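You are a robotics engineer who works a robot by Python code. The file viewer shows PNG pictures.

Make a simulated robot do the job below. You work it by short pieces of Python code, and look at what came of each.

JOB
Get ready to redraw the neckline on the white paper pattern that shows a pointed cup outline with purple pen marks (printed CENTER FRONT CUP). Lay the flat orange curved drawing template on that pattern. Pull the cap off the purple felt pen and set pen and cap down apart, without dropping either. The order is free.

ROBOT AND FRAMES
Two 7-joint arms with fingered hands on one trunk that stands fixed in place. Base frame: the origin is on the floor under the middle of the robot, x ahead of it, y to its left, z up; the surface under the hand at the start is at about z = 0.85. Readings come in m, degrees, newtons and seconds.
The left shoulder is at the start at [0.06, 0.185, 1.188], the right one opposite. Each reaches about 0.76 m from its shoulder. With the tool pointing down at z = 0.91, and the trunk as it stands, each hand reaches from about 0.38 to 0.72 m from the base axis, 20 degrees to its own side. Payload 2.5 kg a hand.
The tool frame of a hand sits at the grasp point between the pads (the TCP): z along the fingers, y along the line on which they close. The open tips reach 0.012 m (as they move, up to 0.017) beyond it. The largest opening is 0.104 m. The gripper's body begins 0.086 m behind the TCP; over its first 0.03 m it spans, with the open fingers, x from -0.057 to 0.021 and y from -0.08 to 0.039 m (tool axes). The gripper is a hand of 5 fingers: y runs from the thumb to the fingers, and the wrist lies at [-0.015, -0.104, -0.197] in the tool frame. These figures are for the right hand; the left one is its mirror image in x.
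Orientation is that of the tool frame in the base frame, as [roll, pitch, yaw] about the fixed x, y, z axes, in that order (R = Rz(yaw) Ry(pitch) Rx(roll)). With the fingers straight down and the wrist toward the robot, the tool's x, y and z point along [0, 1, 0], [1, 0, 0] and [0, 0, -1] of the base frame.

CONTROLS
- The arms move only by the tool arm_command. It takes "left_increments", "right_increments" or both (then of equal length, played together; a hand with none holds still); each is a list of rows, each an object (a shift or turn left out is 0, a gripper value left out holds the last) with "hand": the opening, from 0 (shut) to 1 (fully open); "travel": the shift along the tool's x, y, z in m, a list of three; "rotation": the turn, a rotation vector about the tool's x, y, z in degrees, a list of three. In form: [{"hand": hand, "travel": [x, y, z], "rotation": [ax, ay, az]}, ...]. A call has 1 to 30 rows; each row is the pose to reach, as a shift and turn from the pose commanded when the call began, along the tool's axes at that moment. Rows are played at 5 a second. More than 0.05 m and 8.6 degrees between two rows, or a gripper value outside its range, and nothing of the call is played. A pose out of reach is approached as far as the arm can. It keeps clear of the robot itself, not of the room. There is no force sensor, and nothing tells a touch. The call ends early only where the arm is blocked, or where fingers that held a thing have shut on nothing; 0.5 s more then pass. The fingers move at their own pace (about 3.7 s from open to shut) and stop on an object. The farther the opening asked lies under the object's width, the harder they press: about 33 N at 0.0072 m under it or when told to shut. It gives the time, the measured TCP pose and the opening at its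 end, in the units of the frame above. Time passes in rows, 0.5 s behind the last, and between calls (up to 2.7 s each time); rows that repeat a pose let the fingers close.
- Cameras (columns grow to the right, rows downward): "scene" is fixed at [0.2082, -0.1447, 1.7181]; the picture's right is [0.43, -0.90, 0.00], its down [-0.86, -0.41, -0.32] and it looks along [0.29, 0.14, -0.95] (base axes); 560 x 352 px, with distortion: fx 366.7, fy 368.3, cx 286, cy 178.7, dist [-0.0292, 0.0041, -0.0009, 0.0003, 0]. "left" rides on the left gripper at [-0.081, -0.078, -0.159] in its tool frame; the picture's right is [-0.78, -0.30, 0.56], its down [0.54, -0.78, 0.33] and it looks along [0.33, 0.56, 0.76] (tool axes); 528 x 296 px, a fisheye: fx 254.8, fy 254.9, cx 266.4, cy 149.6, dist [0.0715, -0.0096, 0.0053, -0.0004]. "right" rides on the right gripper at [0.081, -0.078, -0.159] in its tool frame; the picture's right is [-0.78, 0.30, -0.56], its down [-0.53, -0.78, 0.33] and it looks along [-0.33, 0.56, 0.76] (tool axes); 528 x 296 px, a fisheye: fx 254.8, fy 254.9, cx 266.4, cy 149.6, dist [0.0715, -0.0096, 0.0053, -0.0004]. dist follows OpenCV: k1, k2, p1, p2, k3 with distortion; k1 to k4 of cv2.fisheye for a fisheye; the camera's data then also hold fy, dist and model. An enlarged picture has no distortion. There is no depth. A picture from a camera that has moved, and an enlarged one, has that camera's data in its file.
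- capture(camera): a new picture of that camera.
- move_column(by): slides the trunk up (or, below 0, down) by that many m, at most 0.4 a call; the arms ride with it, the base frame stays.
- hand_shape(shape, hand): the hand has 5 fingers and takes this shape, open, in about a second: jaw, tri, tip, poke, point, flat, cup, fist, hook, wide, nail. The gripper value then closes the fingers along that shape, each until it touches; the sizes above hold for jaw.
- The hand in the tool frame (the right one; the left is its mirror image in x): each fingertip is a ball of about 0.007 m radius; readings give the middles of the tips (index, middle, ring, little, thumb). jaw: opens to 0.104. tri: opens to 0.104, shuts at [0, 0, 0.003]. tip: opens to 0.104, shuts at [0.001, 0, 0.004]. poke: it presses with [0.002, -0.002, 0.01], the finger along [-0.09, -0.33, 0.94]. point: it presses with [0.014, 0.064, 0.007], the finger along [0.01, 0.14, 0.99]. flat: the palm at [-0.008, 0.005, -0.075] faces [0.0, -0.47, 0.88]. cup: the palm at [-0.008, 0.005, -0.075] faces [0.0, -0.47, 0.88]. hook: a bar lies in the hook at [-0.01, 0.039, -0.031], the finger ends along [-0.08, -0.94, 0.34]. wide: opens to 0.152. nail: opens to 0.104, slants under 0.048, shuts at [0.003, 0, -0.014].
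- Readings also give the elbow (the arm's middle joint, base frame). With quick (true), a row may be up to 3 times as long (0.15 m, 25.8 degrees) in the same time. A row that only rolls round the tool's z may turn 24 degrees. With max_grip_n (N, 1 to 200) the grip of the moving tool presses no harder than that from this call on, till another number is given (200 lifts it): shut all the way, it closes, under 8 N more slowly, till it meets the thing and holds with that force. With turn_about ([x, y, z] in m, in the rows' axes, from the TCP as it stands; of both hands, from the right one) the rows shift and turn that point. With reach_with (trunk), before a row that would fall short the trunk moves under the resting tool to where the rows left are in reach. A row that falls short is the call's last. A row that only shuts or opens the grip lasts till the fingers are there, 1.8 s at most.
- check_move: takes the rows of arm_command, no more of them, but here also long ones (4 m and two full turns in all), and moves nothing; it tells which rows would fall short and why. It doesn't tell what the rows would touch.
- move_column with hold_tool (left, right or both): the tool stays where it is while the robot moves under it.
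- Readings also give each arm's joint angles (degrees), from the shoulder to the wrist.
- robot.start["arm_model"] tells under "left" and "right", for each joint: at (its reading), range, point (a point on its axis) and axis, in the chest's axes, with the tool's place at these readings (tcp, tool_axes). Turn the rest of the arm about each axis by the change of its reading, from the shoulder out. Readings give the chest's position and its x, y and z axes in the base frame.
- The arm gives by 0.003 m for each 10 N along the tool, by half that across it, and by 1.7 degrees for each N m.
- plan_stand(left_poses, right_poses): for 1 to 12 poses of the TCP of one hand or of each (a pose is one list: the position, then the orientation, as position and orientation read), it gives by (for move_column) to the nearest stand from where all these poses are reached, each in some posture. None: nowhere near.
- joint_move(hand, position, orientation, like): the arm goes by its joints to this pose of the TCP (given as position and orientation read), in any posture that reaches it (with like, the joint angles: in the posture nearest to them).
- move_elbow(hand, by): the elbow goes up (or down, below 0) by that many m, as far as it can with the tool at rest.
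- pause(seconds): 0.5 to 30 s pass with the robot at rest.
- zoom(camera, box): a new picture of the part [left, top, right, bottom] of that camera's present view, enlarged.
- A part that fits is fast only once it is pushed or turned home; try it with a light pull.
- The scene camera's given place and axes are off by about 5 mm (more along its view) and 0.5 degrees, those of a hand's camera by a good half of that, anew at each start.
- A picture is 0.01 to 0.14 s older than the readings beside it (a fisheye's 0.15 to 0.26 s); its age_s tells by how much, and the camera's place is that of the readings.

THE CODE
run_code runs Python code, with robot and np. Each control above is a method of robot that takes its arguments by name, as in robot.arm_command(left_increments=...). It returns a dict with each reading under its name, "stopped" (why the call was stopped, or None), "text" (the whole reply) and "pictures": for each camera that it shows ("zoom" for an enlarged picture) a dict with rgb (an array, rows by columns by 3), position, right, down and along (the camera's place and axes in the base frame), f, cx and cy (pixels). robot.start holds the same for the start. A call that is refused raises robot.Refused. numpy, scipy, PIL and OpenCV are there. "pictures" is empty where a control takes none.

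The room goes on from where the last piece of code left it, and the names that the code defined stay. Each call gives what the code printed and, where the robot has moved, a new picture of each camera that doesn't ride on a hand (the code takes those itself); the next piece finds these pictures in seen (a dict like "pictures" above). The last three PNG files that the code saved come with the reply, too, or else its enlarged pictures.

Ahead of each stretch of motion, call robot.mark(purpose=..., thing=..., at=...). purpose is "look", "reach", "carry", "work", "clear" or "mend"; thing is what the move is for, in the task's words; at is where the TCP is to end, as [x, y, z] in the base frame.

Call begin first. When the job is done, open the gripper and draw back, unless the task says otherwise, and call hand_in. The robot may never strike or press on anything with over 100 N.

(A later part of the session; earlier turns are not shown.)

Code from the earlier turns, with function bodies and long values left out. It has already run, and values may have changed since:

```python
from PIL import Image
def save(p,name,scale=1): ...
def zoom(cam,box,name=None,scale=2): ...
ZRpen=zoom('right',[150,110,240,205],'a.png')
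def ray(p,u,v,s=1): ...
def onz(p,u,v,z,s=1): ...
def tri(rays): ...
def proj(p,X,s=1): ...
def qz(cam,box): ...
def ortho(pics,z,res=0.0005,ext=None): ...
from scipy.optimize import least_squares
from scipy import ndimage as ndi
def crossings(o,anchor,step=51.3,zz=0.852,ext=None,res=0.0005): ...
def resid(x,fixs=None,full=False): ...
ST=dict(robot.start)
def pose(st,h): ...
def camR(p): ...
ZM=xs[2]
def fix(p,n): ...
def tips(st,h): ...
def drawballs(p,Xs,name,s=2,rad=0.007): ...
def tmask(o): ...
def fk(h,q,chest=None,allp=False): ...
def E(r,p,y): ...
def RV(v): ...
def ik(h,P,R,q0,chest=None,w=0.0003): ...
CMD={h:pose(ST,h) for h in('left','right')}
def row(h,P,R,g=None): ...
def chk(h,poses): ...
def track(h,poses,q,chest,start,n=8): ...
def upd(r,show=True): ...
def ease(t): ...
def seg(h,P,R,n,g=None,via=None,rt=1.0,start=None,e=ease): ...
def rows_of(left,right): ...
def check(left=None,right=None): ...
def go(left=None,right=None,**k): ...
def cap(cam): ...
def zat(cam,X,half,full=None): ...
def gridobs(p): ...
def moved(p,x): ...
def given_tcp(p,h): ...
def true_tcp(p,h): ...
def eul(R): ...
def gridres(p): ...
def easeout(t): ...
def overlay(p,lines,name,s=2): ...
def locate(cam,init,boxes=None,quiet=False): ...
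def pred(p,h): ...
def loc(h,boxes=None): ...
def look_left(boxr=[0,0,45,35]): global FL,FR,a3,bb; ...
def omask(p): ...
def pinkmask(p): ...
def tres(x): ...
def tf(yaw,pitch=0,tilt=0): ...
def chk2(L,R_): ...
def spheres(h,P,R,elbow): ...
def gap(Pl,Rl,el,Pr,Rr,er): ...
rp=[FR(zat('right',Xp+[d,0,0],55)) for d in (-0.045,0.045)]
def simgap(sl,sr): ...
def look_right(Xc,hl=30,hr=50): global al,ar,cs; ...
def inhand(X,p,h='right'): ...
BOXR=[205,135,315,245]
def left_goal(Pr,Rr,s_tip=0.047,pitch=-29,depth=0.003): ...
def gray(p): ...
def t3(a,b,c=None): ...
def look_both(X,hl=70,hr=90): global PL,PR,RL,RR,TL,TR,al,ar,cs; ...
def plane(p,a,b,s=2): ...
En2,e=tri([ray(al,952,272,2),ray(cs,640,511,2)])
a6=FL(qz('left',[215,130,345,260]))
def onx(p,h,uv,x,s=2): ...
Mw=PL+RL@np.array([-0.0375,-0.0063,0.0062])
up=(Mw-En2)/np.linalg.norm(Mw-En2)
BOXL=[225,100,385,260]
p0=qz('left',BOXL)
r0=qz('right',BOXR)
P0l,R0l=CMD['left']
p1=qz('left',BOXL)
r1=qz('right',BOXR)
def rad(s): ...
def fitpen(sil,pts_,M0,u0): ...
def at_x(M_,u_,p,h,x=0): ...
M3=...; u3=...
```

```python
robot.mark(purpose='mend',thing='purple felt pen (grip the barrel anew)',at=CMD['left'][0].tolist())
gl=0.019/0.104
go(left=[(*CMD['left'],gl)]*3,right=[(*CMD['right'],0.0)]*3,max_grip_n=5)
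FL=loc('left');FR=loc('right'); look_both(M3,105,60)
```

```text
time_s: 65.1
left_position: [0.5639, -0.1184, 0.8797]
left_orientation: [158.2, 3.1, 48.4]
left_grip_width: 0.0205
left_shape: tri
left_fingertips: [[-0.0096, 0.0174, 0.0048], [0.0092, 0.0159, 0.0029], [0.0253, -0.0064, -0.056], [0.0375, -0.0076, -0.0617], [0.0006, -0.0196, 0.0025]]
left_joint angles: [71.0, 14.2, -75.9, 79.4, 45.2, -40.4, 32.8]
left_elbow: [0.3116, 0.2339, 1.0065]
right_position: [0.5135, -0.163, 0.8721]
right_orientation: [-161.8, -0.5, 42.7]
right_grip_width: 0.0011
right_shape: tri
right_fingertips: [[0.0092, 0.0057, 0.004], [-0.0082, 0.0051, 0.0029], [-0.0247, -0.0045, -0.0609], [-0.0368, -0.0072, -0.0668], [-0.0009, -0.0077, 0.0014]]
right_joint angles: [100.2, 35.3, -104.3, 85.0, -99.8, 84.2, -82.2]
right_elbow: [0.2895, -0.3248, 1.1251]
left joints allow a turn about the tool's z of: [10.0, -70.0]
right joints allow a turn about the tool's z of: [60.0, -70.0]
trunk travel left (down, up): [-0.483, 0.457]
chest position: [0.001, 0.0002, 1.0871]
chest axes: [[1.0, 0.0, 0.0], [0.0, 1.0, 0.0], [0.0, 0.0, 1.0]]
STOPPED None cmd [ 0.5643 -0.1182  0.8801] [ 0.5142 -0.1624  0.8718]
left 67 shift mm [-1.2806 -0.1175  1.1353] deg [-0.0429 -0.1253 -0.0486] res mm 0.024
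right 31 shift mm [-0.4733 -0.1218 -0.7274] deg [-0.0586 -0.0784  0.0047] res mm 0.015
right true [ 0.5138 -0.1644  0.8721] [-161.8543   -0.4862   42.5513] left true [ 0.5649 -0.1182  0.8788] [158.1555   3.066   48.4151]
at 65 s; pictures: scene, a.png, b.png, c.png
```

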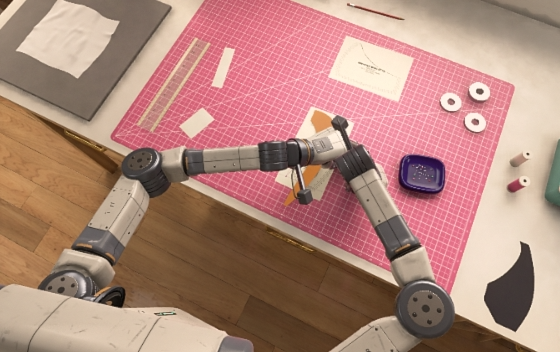

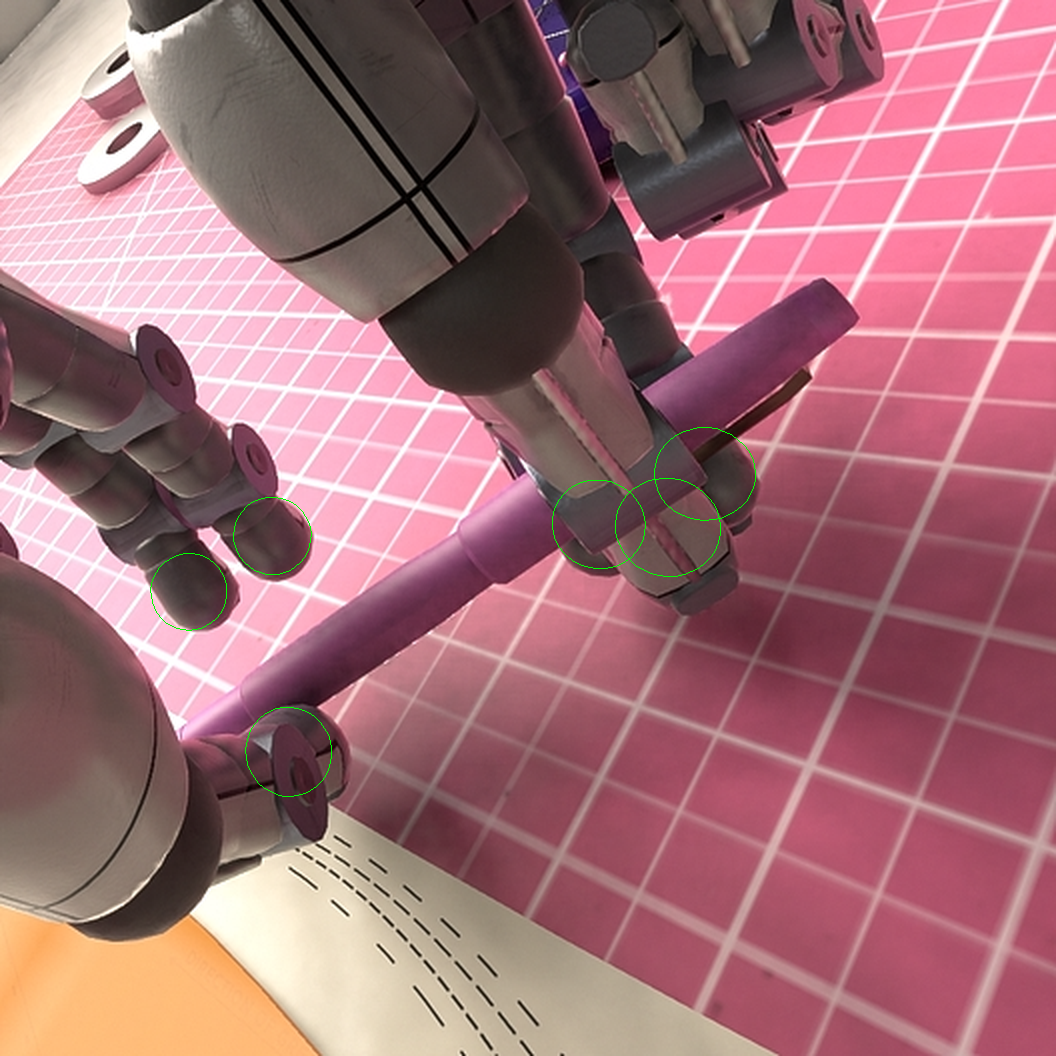

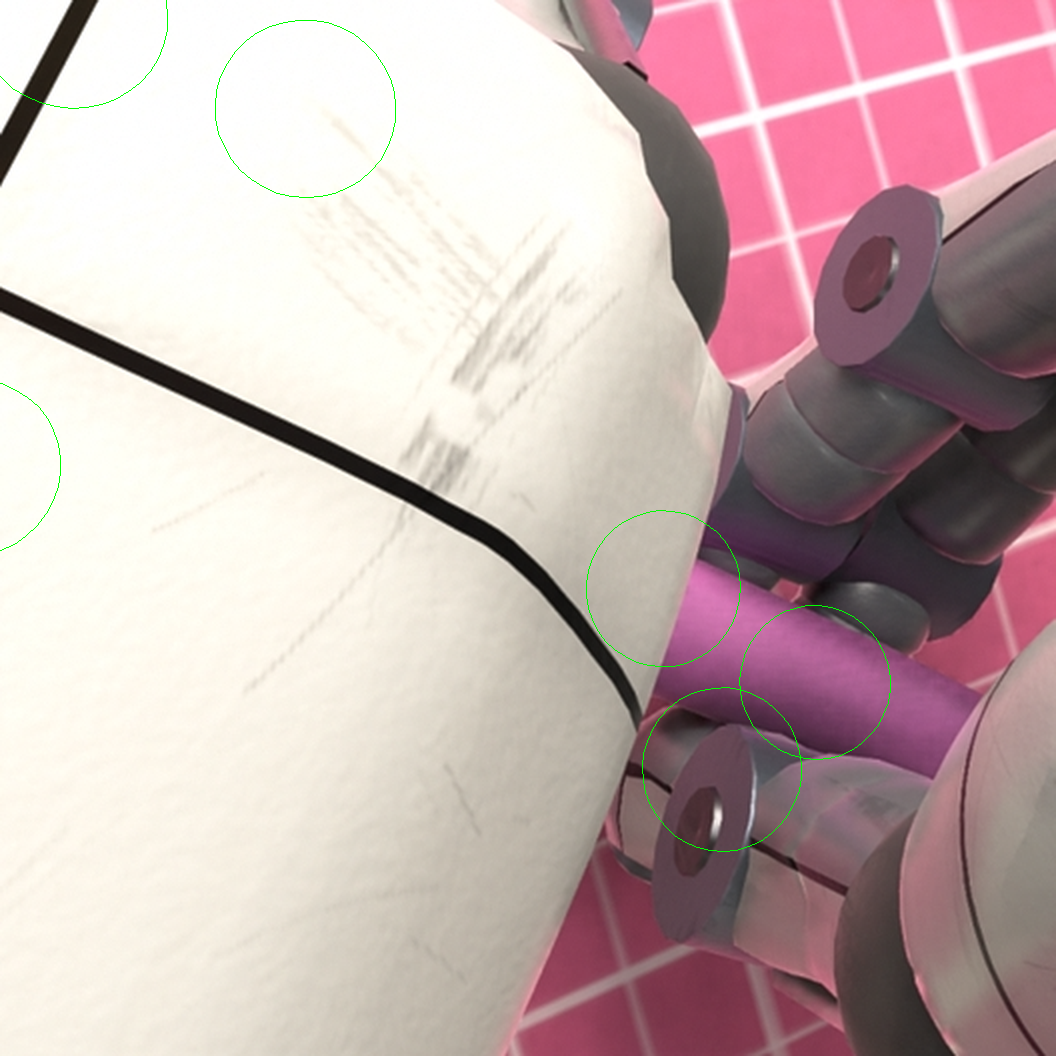

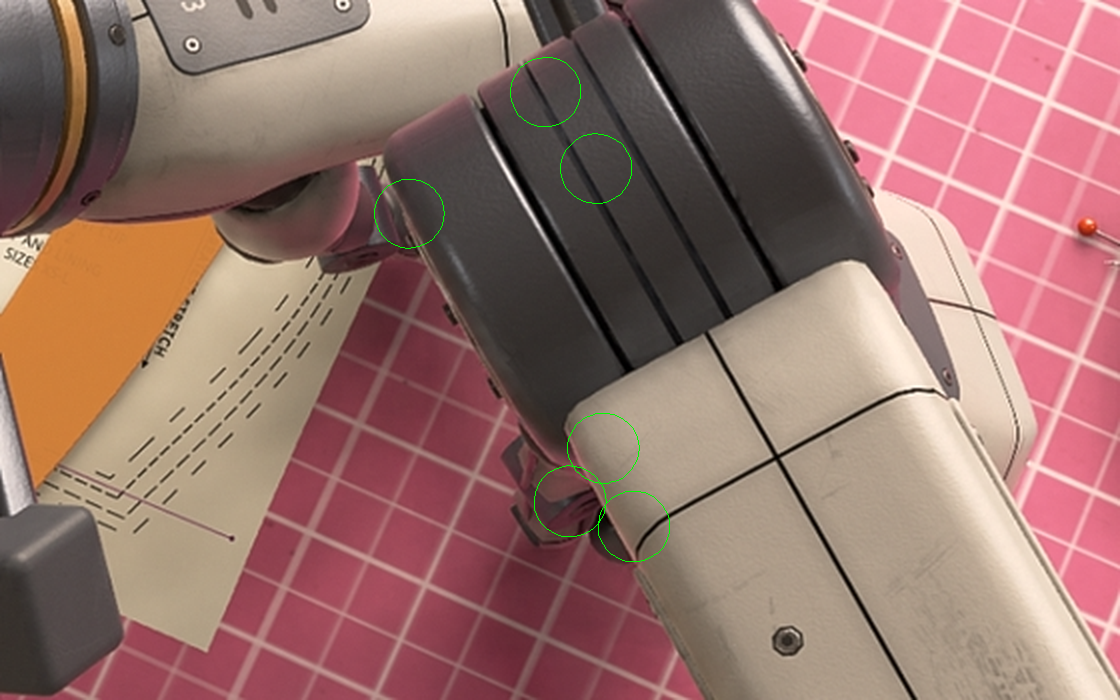

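```python
M4,u4=fitpen([(ar,(697,560)),(ar,(800,609)),(ar,(978,694)),(ar,(654,693)),(ar,(930,776)),(al,(350,600)),(al,(385,660)),(al,(490,502)),(al,(545,558)),(al,(720,339)),(al,(760,383))],[(al,(478,557),0),(al,(842,301),-0.061),(al,(258,707),0.044)],M3,u3)
print('right',at_x(M4,u4,ar,'right'),'\nleft',at_x(M4,u4,al,'left')); print('tip',M4+u4*0.098-[0,0,ZM])
def penlines(p,M_,u_):
    ss=np.linspace(-0.061,0.098,80); C_=M_+np.outer(ss,u_); n=np.cross(u_,M_-p['position']); n/=np.linalg.norm(n)
    return [C_+np.outer(rad(ss),n),C_-np.outer(rad(ss),n)]
overlay(al,penlines(al,M4,u4),'a.png'); overlay(ar,penlines(ar,M4,u4),'b.png',1)
```

```text
mouth [ 0.5285 -0.1484  0.8847] yaw,pitch [52.2761 -5.7066] res 1.75
right (array([ 0.    , -0.0014, -0.0093]), np.float64(-0.0265), array([ 0.9799, -0.1262,  0.1547])) 
left (array([ 0.    , -0.0115,  0.    ]), np.float64(0.0425), array([ 0.9967, -0.0794,  0.0179]))
tip [ 0.5882 -0.0712  0.017 ]
at 65 s; pictures: a.png, b.png
```

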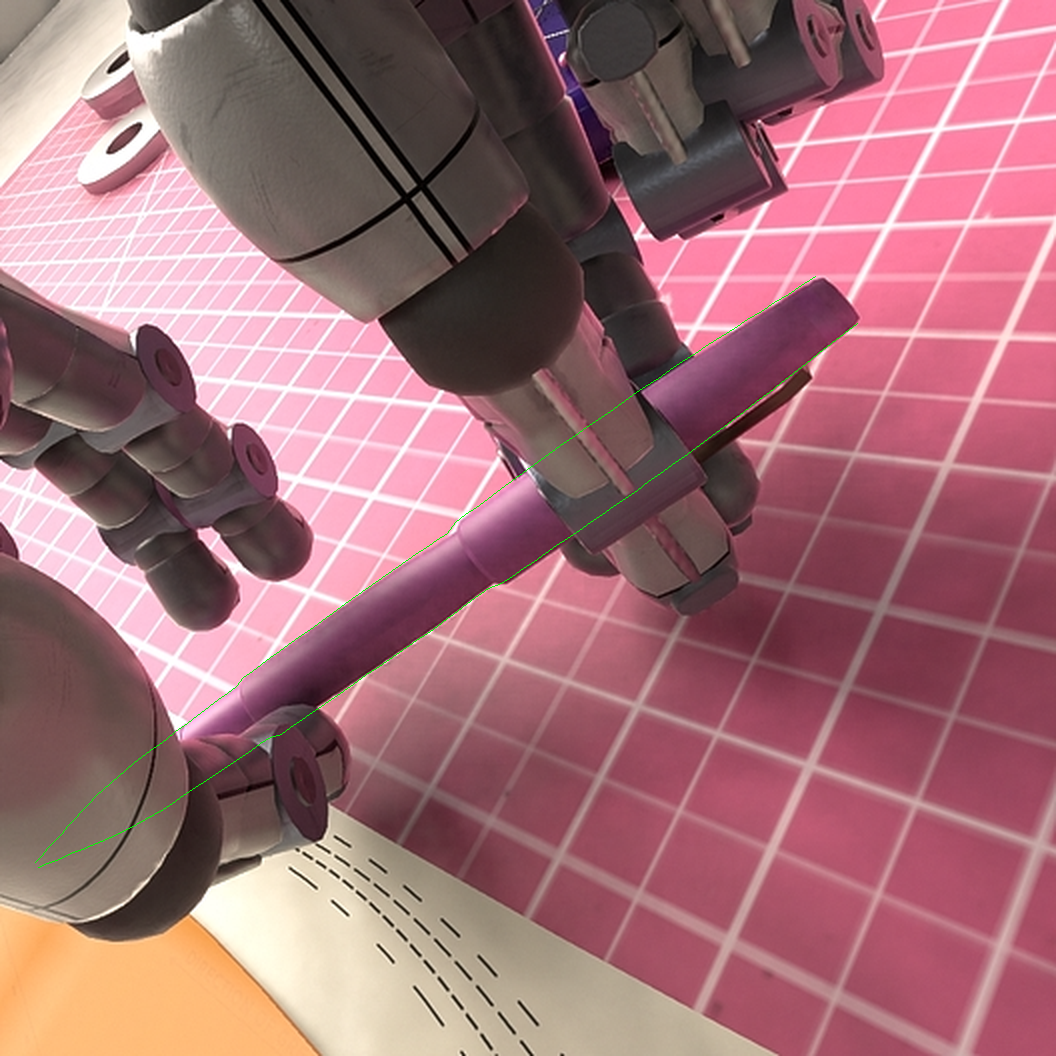

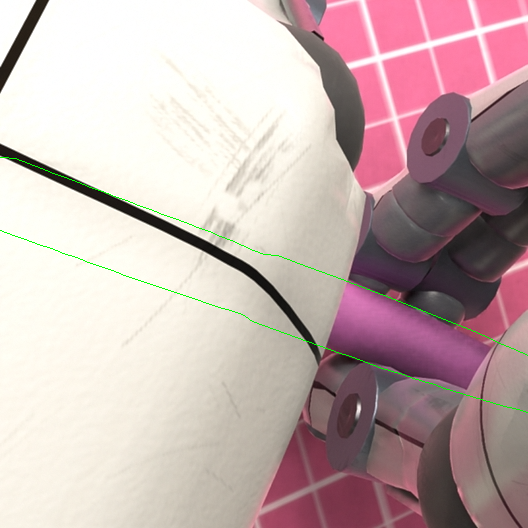

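```python
extp=(0.495,0.66,-0.21,-0.19)
op=ortho([fix(ZRpen,'right')],ZM+0.0055,0.0001,extp).astype(float)
sc=(op[...,2]-op[...,1])/(op[...,0]+1)
prof=[]
for i in range(20,len(op),40):
    k=np.nonzero(ndi.uniform_filter1d((op[i-2:i+3,:,2]/op[i-2:i+3,:,0]).mean(0)-0.35*(op[i-2:i+3,:,1]/op[i-2:i+3,:,0]).mean(0),3)>0.6)[0]
    if len(k): prof.append((round(0.66-i*0.0001-0.5595,4),k.min(),k.max()))
Image.fromarray(np.rot90(op).astype(np.uint8)).save('a.png')
b7=FR(qz('right',[250,160,315,225])); save(b7,'b.png',2)
c7=fix(zat('scene',np.array([0.565,-0.115,0.87]),40),'scene'); overlay(c7,penlines(c7,M3,u3),'c.png')
```

```text
at 65 s; pictures: a.png, b.png, c.png
```

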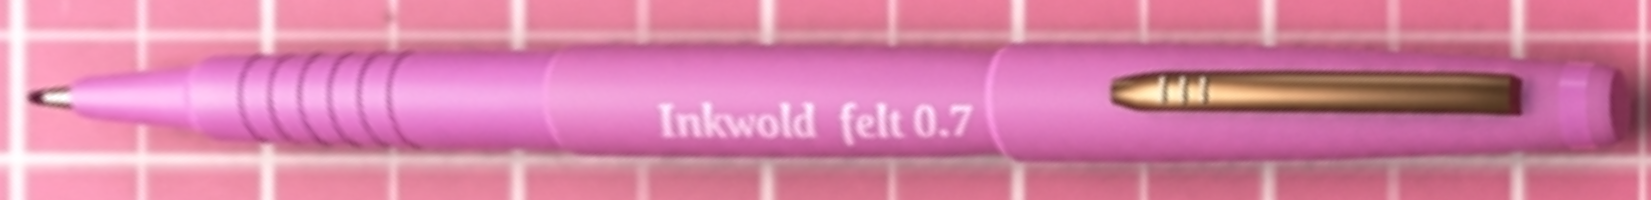

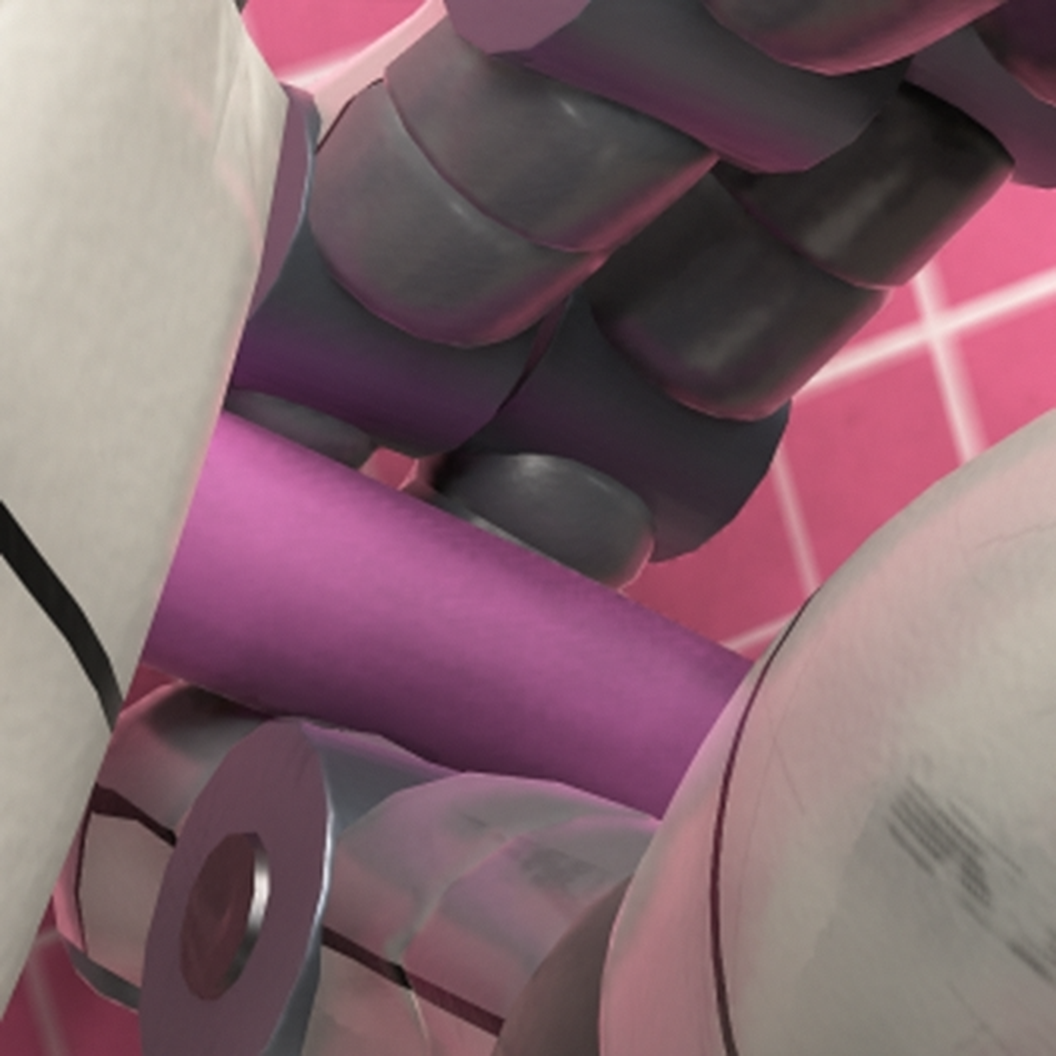

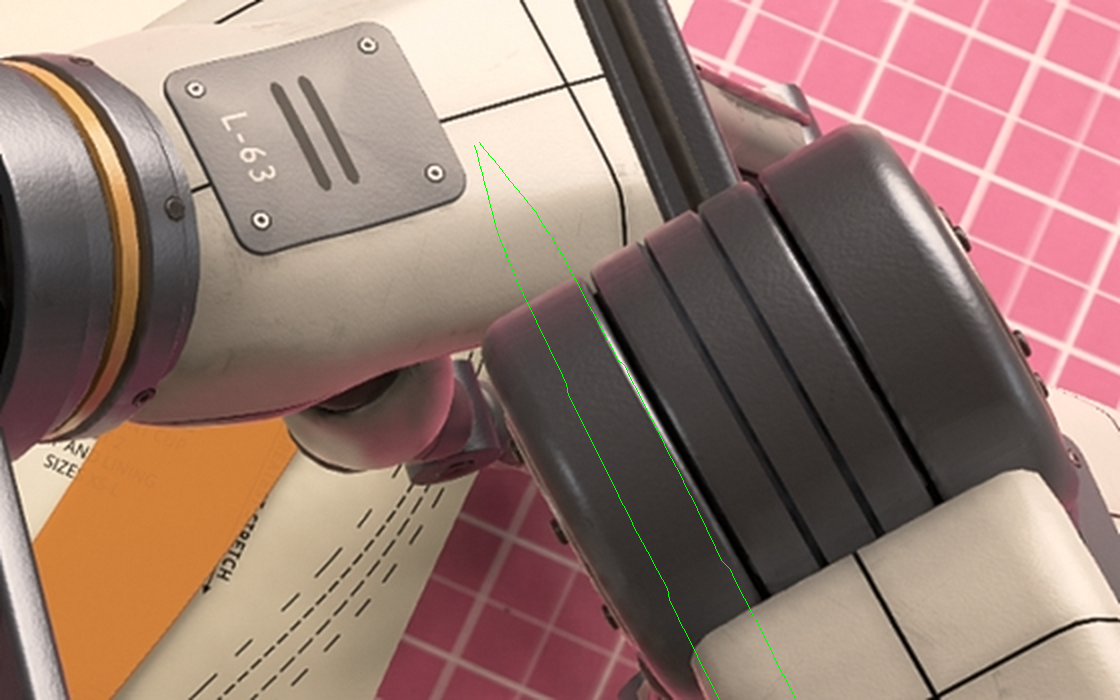

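```python
def rad(s): return np.interp(s,[-0.0613,-0.054,-0.044,-0.034,-0.024,-0.004,-0.0001,0.0,0.006,0.026,0.0444,0.0445,0.052,0.071,0.08,0.0984],[0.0038,0.0042,0.0048,0.00535,0.00565,0.0059,0.0059,0.0051,0.0052,0.0055,0.00545,0.0049,0.0049,0.0046,0.004,0.0005])
sil=[(b7,a) for a in ((226,410),(400,490),(620,590),(750,661),(143,661),(270,714))]+[(al,a) for a in ((350,602),(385,660),(490,501),(545,557),(720,339),(760,382),(200,714))]
for pts_ in ([(al,(478,556),0)],[(al,(478,556),0),(al,(842,298),-0.0613)],[(al,(478,556),0),(al,(842,298),-0.0613),(al,(258,708),0.0445)]):
    M4,u4=fitpen(sil,pts_,M3,u3)
    print('right',at_x(M4,u4,ar,'right'),'\nleft',at_x(M4,u4,al,'left')); print('tip',M4+u4*0.0984-[0,0,ZM],proj(al,[M4-u4*0.0613,M4+u4*0.0445],2).ravel())
a8=FL(qz('left',[250,160,330,240])); overlay(a8,penlines(a8,M4,u4),'a.png'); overlay(b7,penlines(b7,M4,u4),'b.png')
```

```text
mouth [ 0.5293 -0.149   0.8839] yaw,pitch [49.5671 -8.8127] res 1.13
right (array([ 0.    , -0.0018, -0.0098]), np.float64(-0.0266), array([ 0.9795, -0.0644,  0.1911])) 
left (array([ 0.    , -0.0098,  0.004 ]), np.float64(0.0424), array([ 0.9948, -0.0557,  0.0856]))
tip [ 0.5923 -0.075   0.0108] [837.8095 294.1271 268.3127 702.9246]
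mouth [ 0.5293 -0.1491  0.8838] yaw,pitch [49.5572 -8.5684] res 1.33
right (array([ 0.    , -0.0017, -0.0096]), np.float64(-0.0266), array([ 0.9802, -0.0656,  0.1871])) 
left (array([ 0.    , -0.0098,  0.004 ]), np.float64(0.0425), array([ 0.9952, -0.054 ,  0.0817]))
tip [ 0.5924 -0.075   0.0112] [839.1886 295.5024 268.0726 702.4395]
mouth [ 0.5287 -0.1484  0.8846] yaw,pitch [51.3792 -6.7777] res 1.32
right (array([ 0.    , -0.0017, -0.0096]), np.float64(-0.0266), array([ 0.9802, -0.1055,  0.1675])) 
left (array([ 0.    , -0.011 ,  0.0012]), np.float64(0.0424), array([ 0.9966, -0.0718,  0.041 ]))
tip [ 0.5897 -0.0721  0.015 ] [837.913  296.6578 260.9436 707.0563]
at 65 s; pictures: a.png, b.png
```

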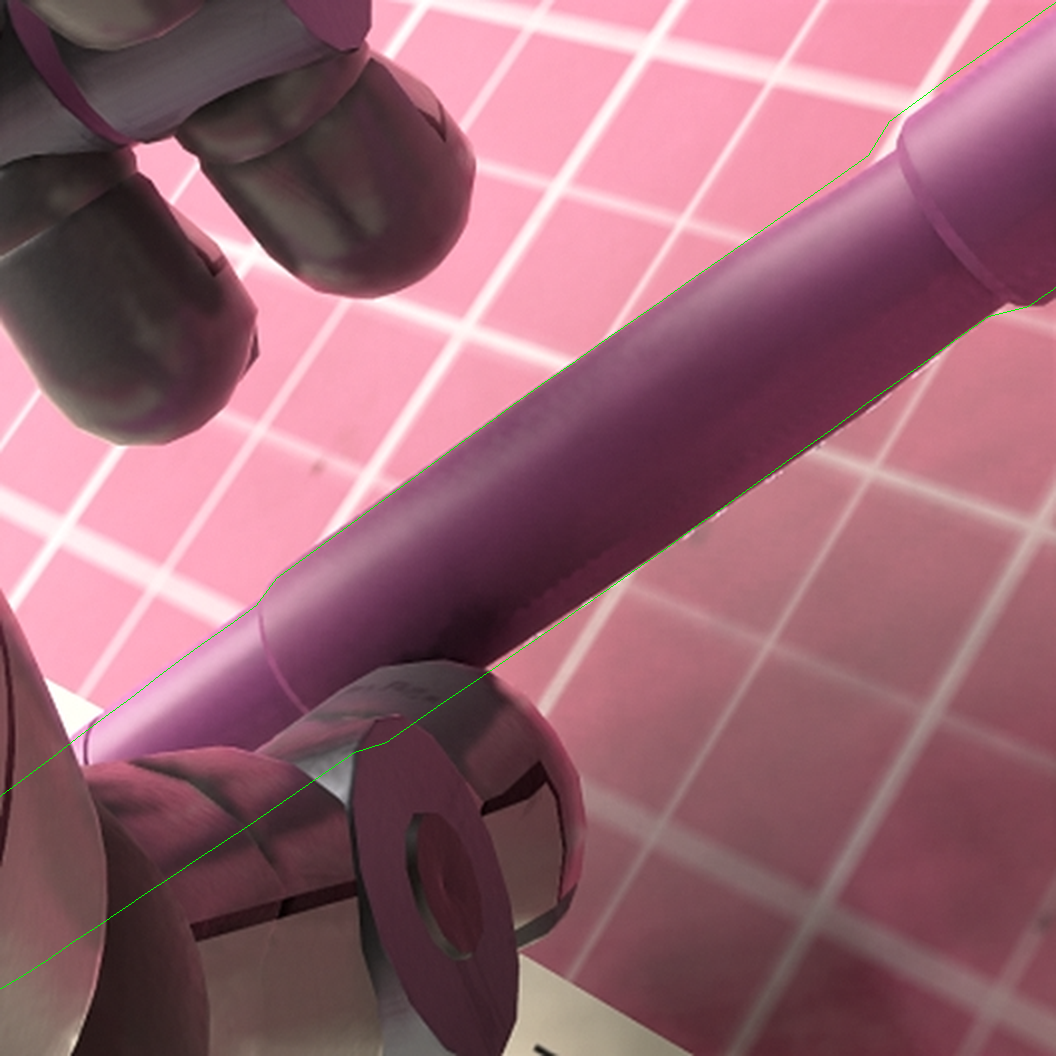

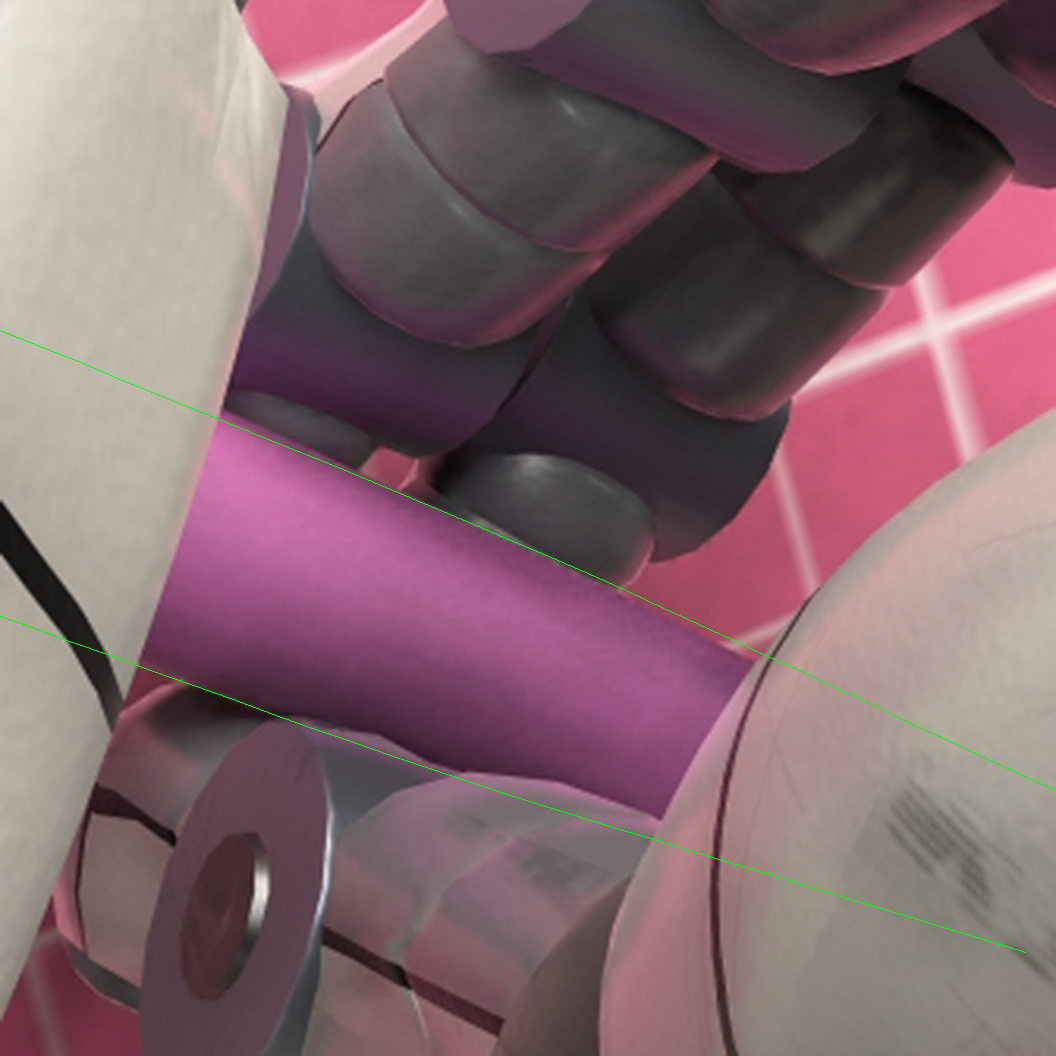

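```python
sil=[(b7,a) for a in ((226,410),(400,490),(620,590),(750,661),(143,661),(270,714))]+[(a8,a) for a in ((700,272),(400,490),(160,672),(900,380),(560,620),(980,73))]
M4,u4=fitpen(sil,[(a8,(967,217),0)],M3,u3)
print('right',at_x(M4,u4,ar,'right'),'\nleft',at_x(M4,u4,al,'left')); print('tip',M4+u4*0.0984-[0,0,ZM],proj(al,[M4-u4*0.0613,M4+u4*0.0445],2).ravel())
def ring(M_,u_,s_,r):
    a=np.cross(u_,[0,0,1]);a/=np.linalg.norm(a);b=np.cross(u_,a);t=np.linspace(0,2*np.pi,40); return M_+u_*s_+r*(np.outer(np.cos(t),a)+np.outer(np.sin(t),b))
overlay(a8,penlines(a8,M4,u4)+[ring(M4,u4,0,0.0059),ring(M4,u4,0.0445,0.0052)],'a.png'); overlay(b7,penlines(b7,M4,u4),'b.png',1);overlay(al,penlines(al,M4,u4),'c.png')
```

```text
mouth [ 0.529  -0.1495  0.8834] yaw,pitch [49.5931 -7.533 ] res 0.28
right (array([ 0.    , -0.0013, -0.0087]), np.float64(-0.0259), array([ 0.9827, -0.0721,  0.1704])) 
left (array([ 0.    , -0.0096,  0.0037]), np.float64(0.043), array([ 0.9968, -0.0479,  0.0647]))
tip [ 0.5922 -0.0752  0.0125] [847.2258 299.8883 268.9384 699.9018]
at 65 s; pictures: a.png, b.png, c.png
```

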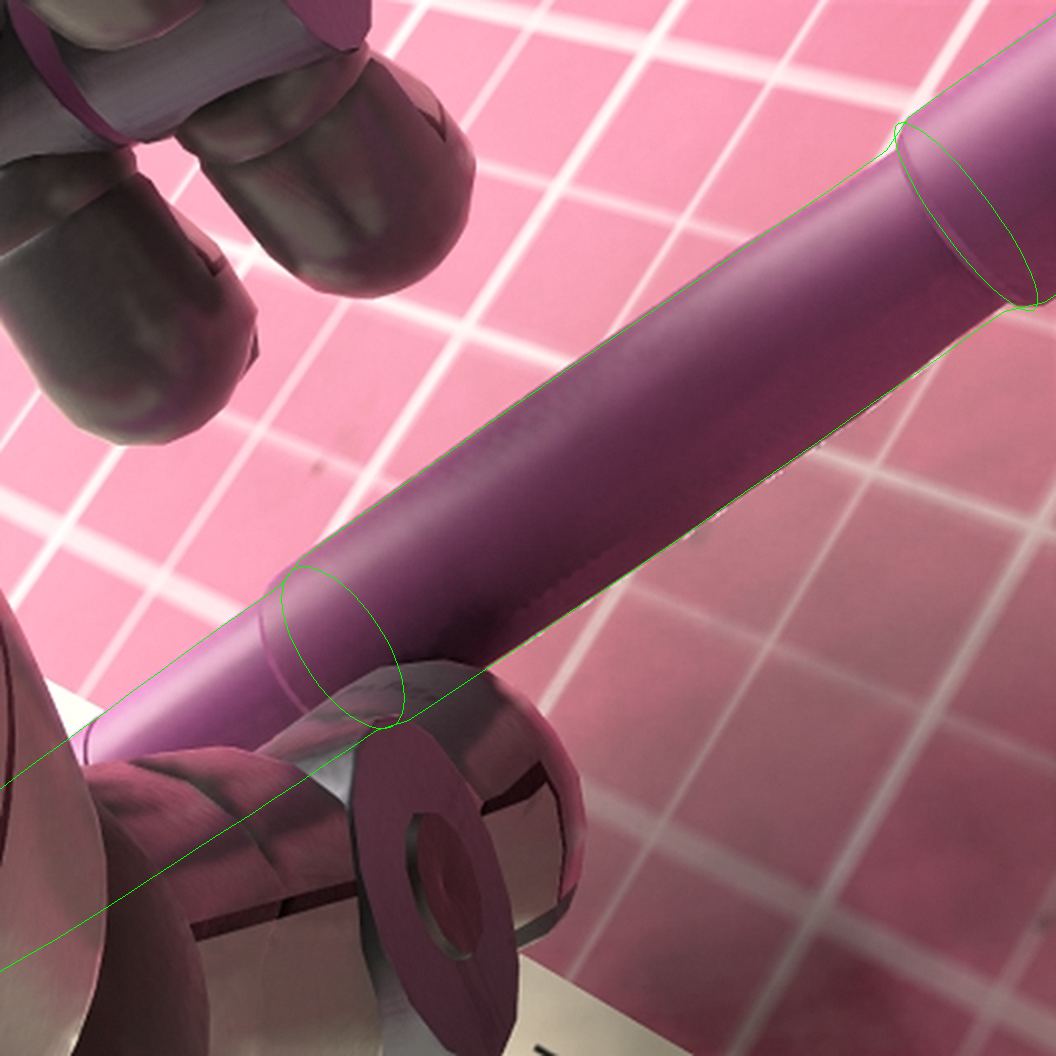

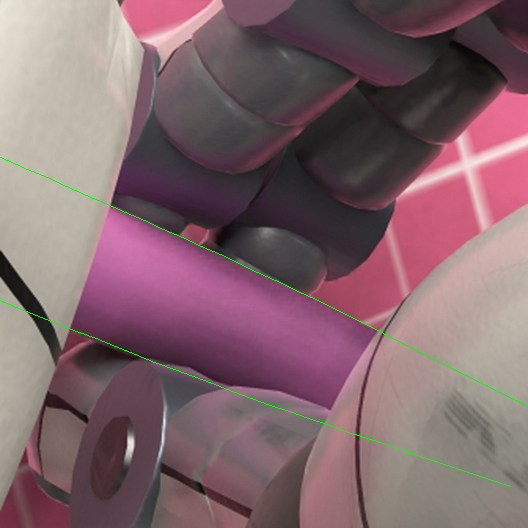

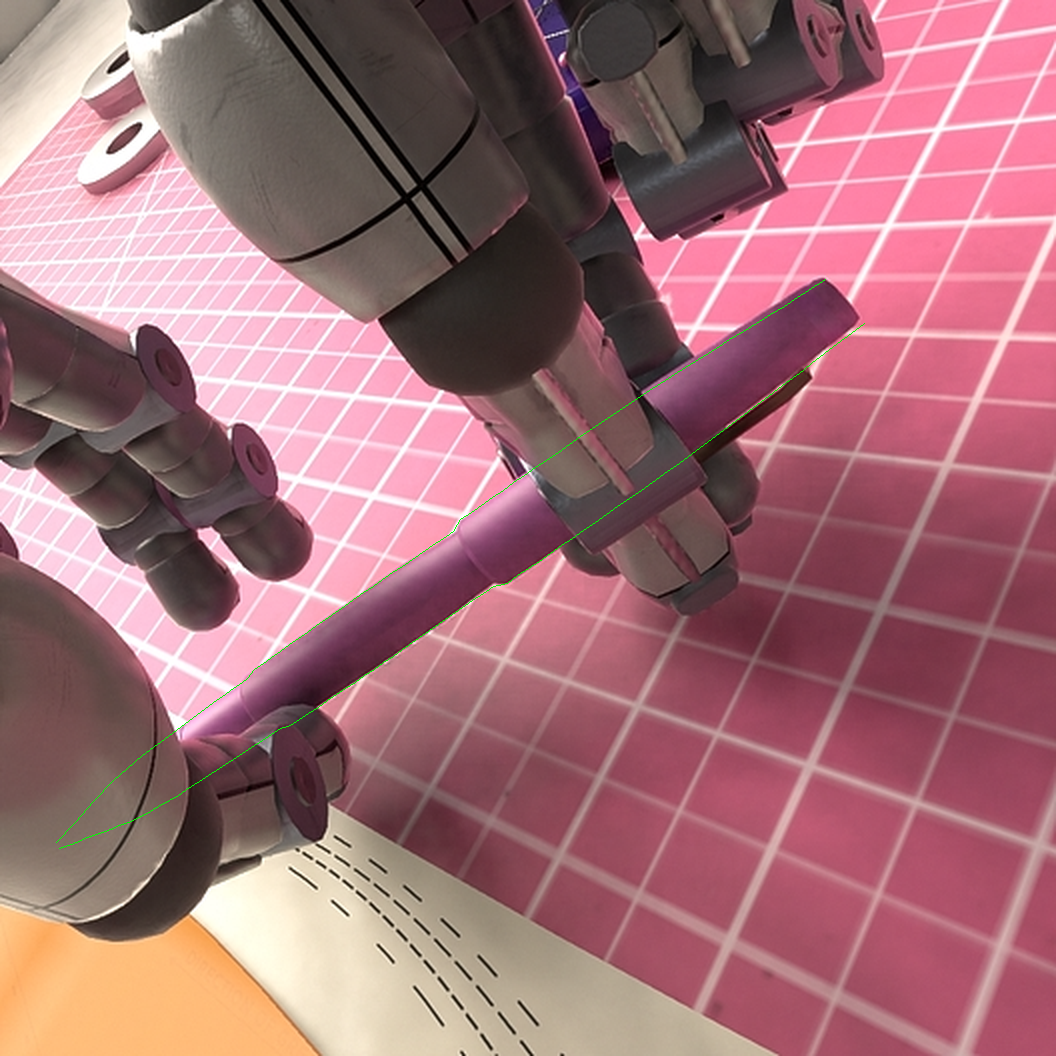

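```python
def widths(p,M_,u_,ss):
    rgb=np.asarray(p['rgb']).astype(np.float32); n=np.cross(u_,M_-p['position']); n/=np.linalg.norm(n); t=np.arange(-0.008,0.008,0.00002); out=[]
    for s0 in ss:
        es=[]
        for s_ in s0+np.linspace(-0.003,0.003,13):
            q=proj(p,M_+u_*s_+np.outer(t,n)); c=np.stack([ndi.map_coordinates(rgb[...,k],[q[:,1],q[:,0]],order=3) for k in range(3)],1)
            g=ndi.gaussian_filter1d(c[:,0],4,order=1); i1=np.argmin(np.where(t<-0.004,g,0)); i2=np.argmax(np.where(t>0.004,g,0)); es.append((t[i1],t[i2]))
        e=np.median(es,0); out.append((s0,round((e[1]-e[0])*1000,2),round(e.mean()*1000,2)))
    return np.array(out).T
ss=[0.008,0.014,0.02,0.026,0.032]
print('now',widths(a8,M4,u4,ss))
print('62s',widths(a6,Mw,up,ss[:3]))
print('table R',widths(fix(ZRpen,'right'),np.array([0.5588,-0.2001,ZM+0.0056]),np.array([1,-0.003,-0.008]),ss))
print('table R2',widths(rp[1],np.array([0.5588,-0.2001,ZM+0.0056]),np.array([1,-0.003,-0.008]),ss))
for x in (0.0006,-0.001): print(onx(a8,'left',(452,790),x))
print(a8['age_s'],b7['age_s'])
```

```text
now [[ 0.008  0.014  0.02   0.026  0.032]
 [10.46  10.92  11.    11.08  11.04 ]
 [-0.05  -0.08  -0.1   -0.1   -0.12 ]]
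62s [[ 0.008  0.014  0.02 ]
 [11.    11.12  11.22 ]
 [ 0.02   0.04   0.05 ]]
table R [[ 0.008  0.014  0.02   0.026  0.032]
 [11.72  11.56  11.76  11.44  11.44 ]
 [ 0.04   0.16   0.08   0.24   0.22 ]]
table R2 [[ 0.008  0.014  0.02   0.026  0.032]
 [11.16  11.26  11.36  11.4   11.4  ]
 [ 0.28   0.25   0.24   0.22   0.2  ]]
[ 0.0006 -0.0184  0.0089]
[-0.001  -0.0195  0.0055]
0.214 0.224
at 65 s; pictures: none, as the robot has not moved
```

```python
P0l,R0l=CMD['left']; s=[]
for t in (0.25,0.55,0.85,1,1,1):
    R_=R0l@RV([0,-3*t,0]); c=np.array([0,0,0.006]); s.append((P0l+R0l@(c+np.array([0,-0.0068,0.0005])*t)-R_@c,R_,0.0))
p0=qz('left',BOXL); r0=qz('right',BOXR)
go(left=s,max_grip_n=7)
p1=qz('left',BOXL); r1=qz('right',BOXR)
def pair(): Image.fromarray(np.vstack([np.hstack([p0['rgb'],p1['rgb']]),np.hstack([r0['rgb'],r1['rgb']])]).astype(np.uint8)).save('a.png'); save(qz('left',[225,140,345,260]),'b.png',2)
pair()
```

```text
time_s: 66.8
left_position: [0.5599, -0.1155, 0.8748]
left_orientation: [158.1, 5.9, 47.3]
left_grip_width: 0.0045
left_shape: tri
left_fingertips: [[-0.009, 0.0088, 0.0043], [0.0093, 0.0069, 0.0037], [0.0252, -0.0072, -0.0617], [0.0357, -0.0073, -0.0674], [0.0002, -0.0118, 0.0023]]
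left_joint angles: [70.2, 16.0, -75.6, 80.0, 49.5, -38.4, 30.5]
left_elbow: [0.3088, 0.2426, 1.0023]
right_position: [0.5134, -0.1629, 0.8719]
right_orientation: [-161.8, -0.5, 42.7]
right_grip_width: 0.0011
right_shape: tri
right_fingertips: [[0.0092, 0.0057, 0.004], [-0.0068, 0.0046, 0.0028], [-0.0247, -0.0045, -0.0609], [-0.0368, -0.0072, -0.0668], [-0.0009, -0.0077, 0.0014]]
right_joint angles: [100.2, 35.3, -104.3, 85.1, -99.8, 84.2, -82.2]
right_elbow: [0.2901, -0.3288, 1.1217]
left joints allow a turn about the tool's z of: [10.0, -80.0]
trunk travel left (down, up): [-0.483, 0.457]
chest position: [0.001, 0.0002, 1.0871]
chest axes: [[1.0, 0.0, 0.0], [0.0, 1.0, 0.0], [0.0, 0.0, 1.0]]
STOPPED None cmd [ 0.5598 -0.114   0.8771] [ 0.5142 -0.1624  0.8718]
at 67 s; pictures: scene, a.png, b.png
```

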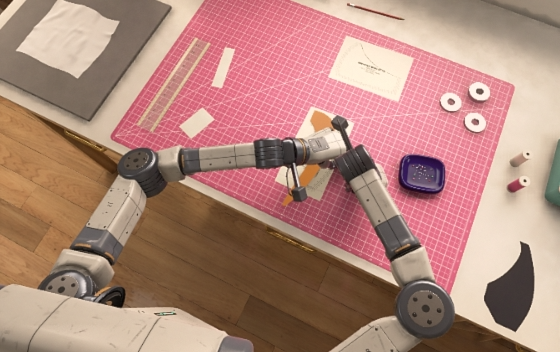

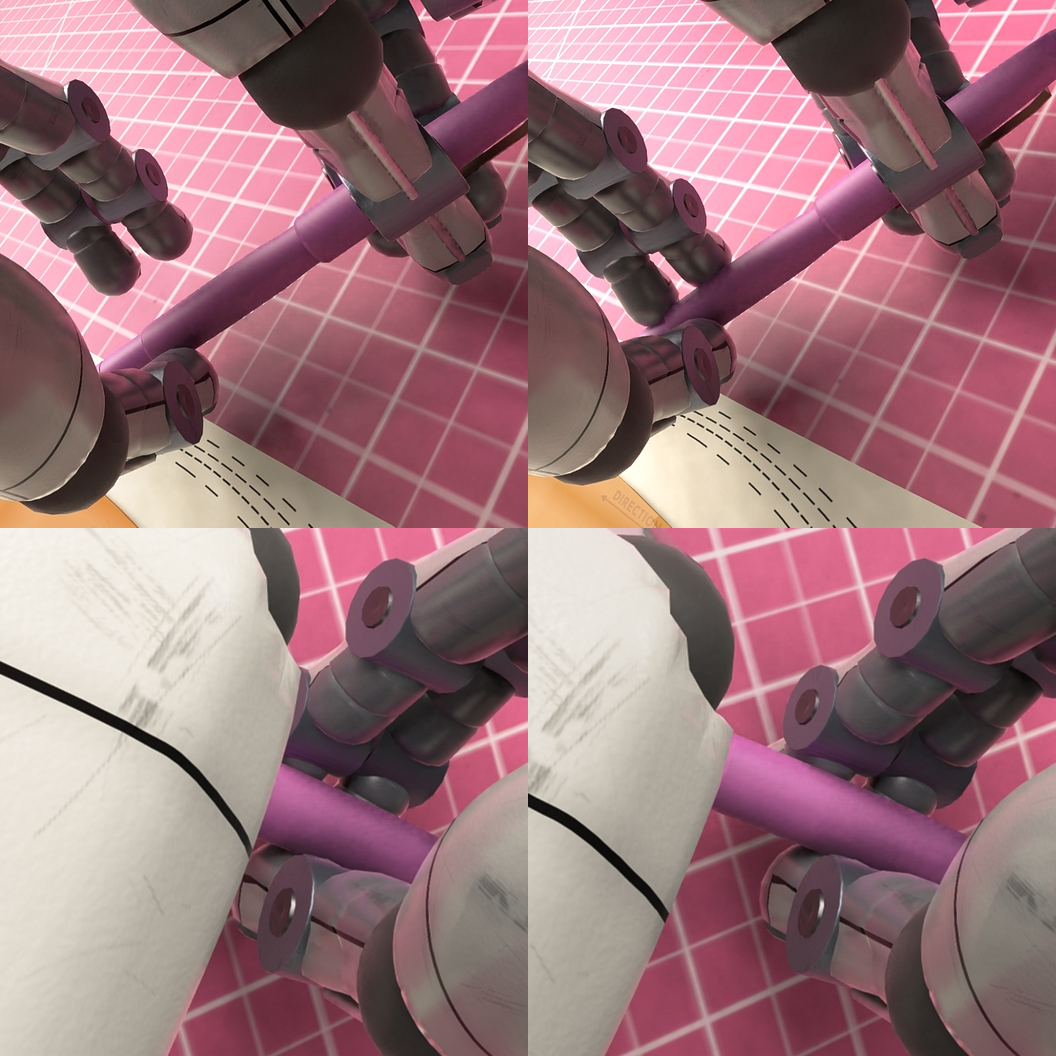

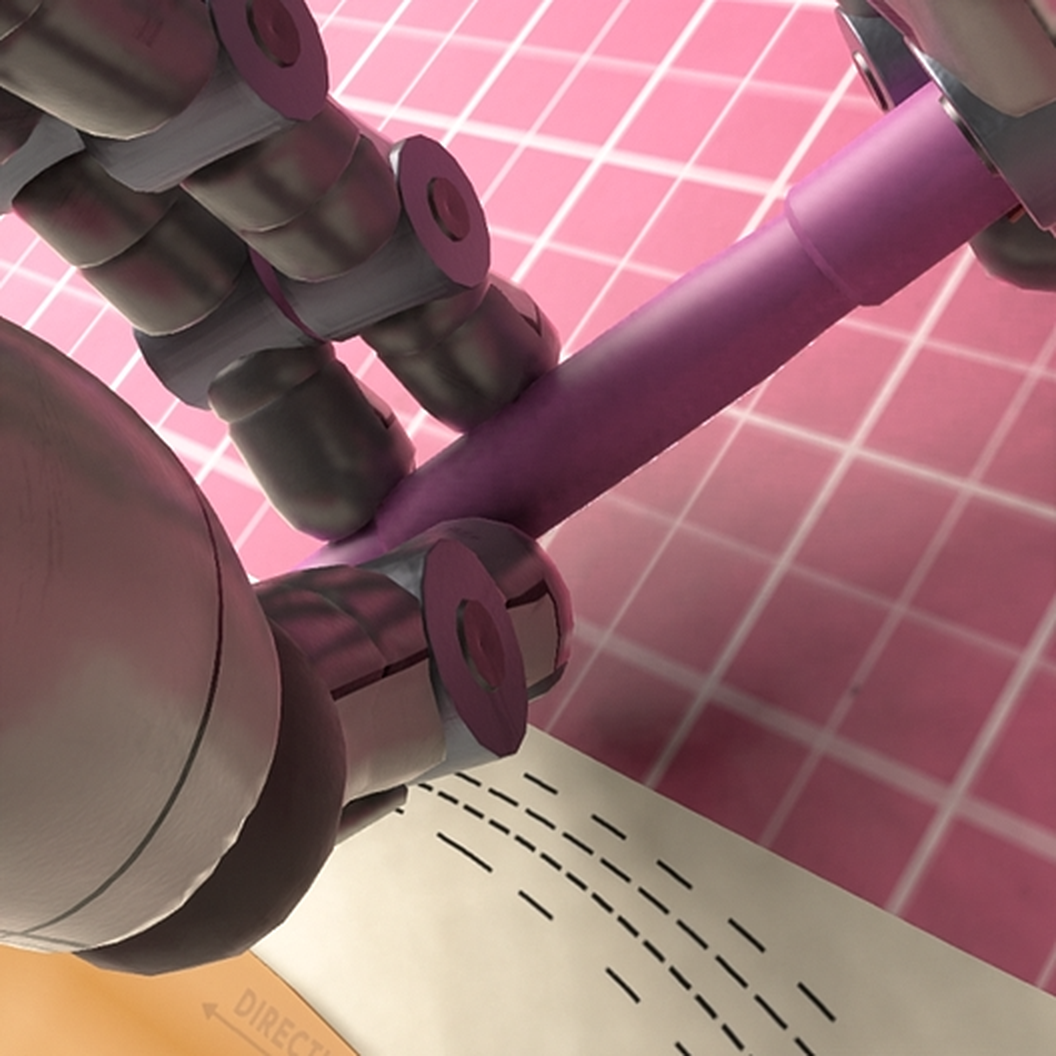

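```python
FL=loc('left');FR=loc('right')
a9=FL(qz('left',[225,140,345,260])); r1f=FR(r1); PL,RL=true_tcp(a9,'left'); PR,RR=true_tcp(r1f,'right')
sil=[(r1f,(2*x,2*y)) for x,y in ((205,208),(280,239),(360,274),(436,311),(186,279),(260,313))]+[(a9,a) for a in ((700,269),(600,338),(880,119),(940,263),(800,349),(600,491),(440,450))]
M5,u5=fitpen(sil,[(a9,(833,247),0)],M4,u4)
print('right',at_x(M5,u5,r1f,'right'),'\nleft',at_x(M5,u5,a9,'left')); print('tip',M5+u5*0.101-[0,0,ZM])
print('left tips h',(PL+np.array(ST['left_fingertips'])@RL.T)[:,2]-ZM,'right',(PR+np.array(ST['right_fingertips'])@RR.T)[:,2]-ZM)
overlay(a9,penlines(a9,M5,u5),'a.png'); overlay(r1f,penlines(r1f,M5,u5),'b.png')
```

```text
left 79 shift mm [-1.4607  0.0526  2.0462] deg [ 0.0306 -0.1167 -0.0453] res mm 0.025
right 35 shift mm [-0.4251 -0.097  -0.8947] deg [-0.0843 -0.0807 -0.0066] res mm 0.019
mouth [ 0.5284 -0.15    0.882 ] yaw,pitch [ 48.6838 -10.7368] res 0.33
right (array([ 0.    , -0.0019, -0.0088]), np.float64(-0.0255), array([ 0.9753, -0.0395,  0.2171])) 
left (array([ 0.    , -0.0032,  0.0067]), np.float64(0.0433), array([ 0.9963, -0.0522,  0.0682]))
tip [ 0.5939 -0.0755  0.0052]
left tips h [0.0235 0.0215 0.075  0.0791 0.0168] right [0.0143 0.0157 0.0789 0.0853 0.0209]
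at 67 s; pictures: a.png, b.png
```

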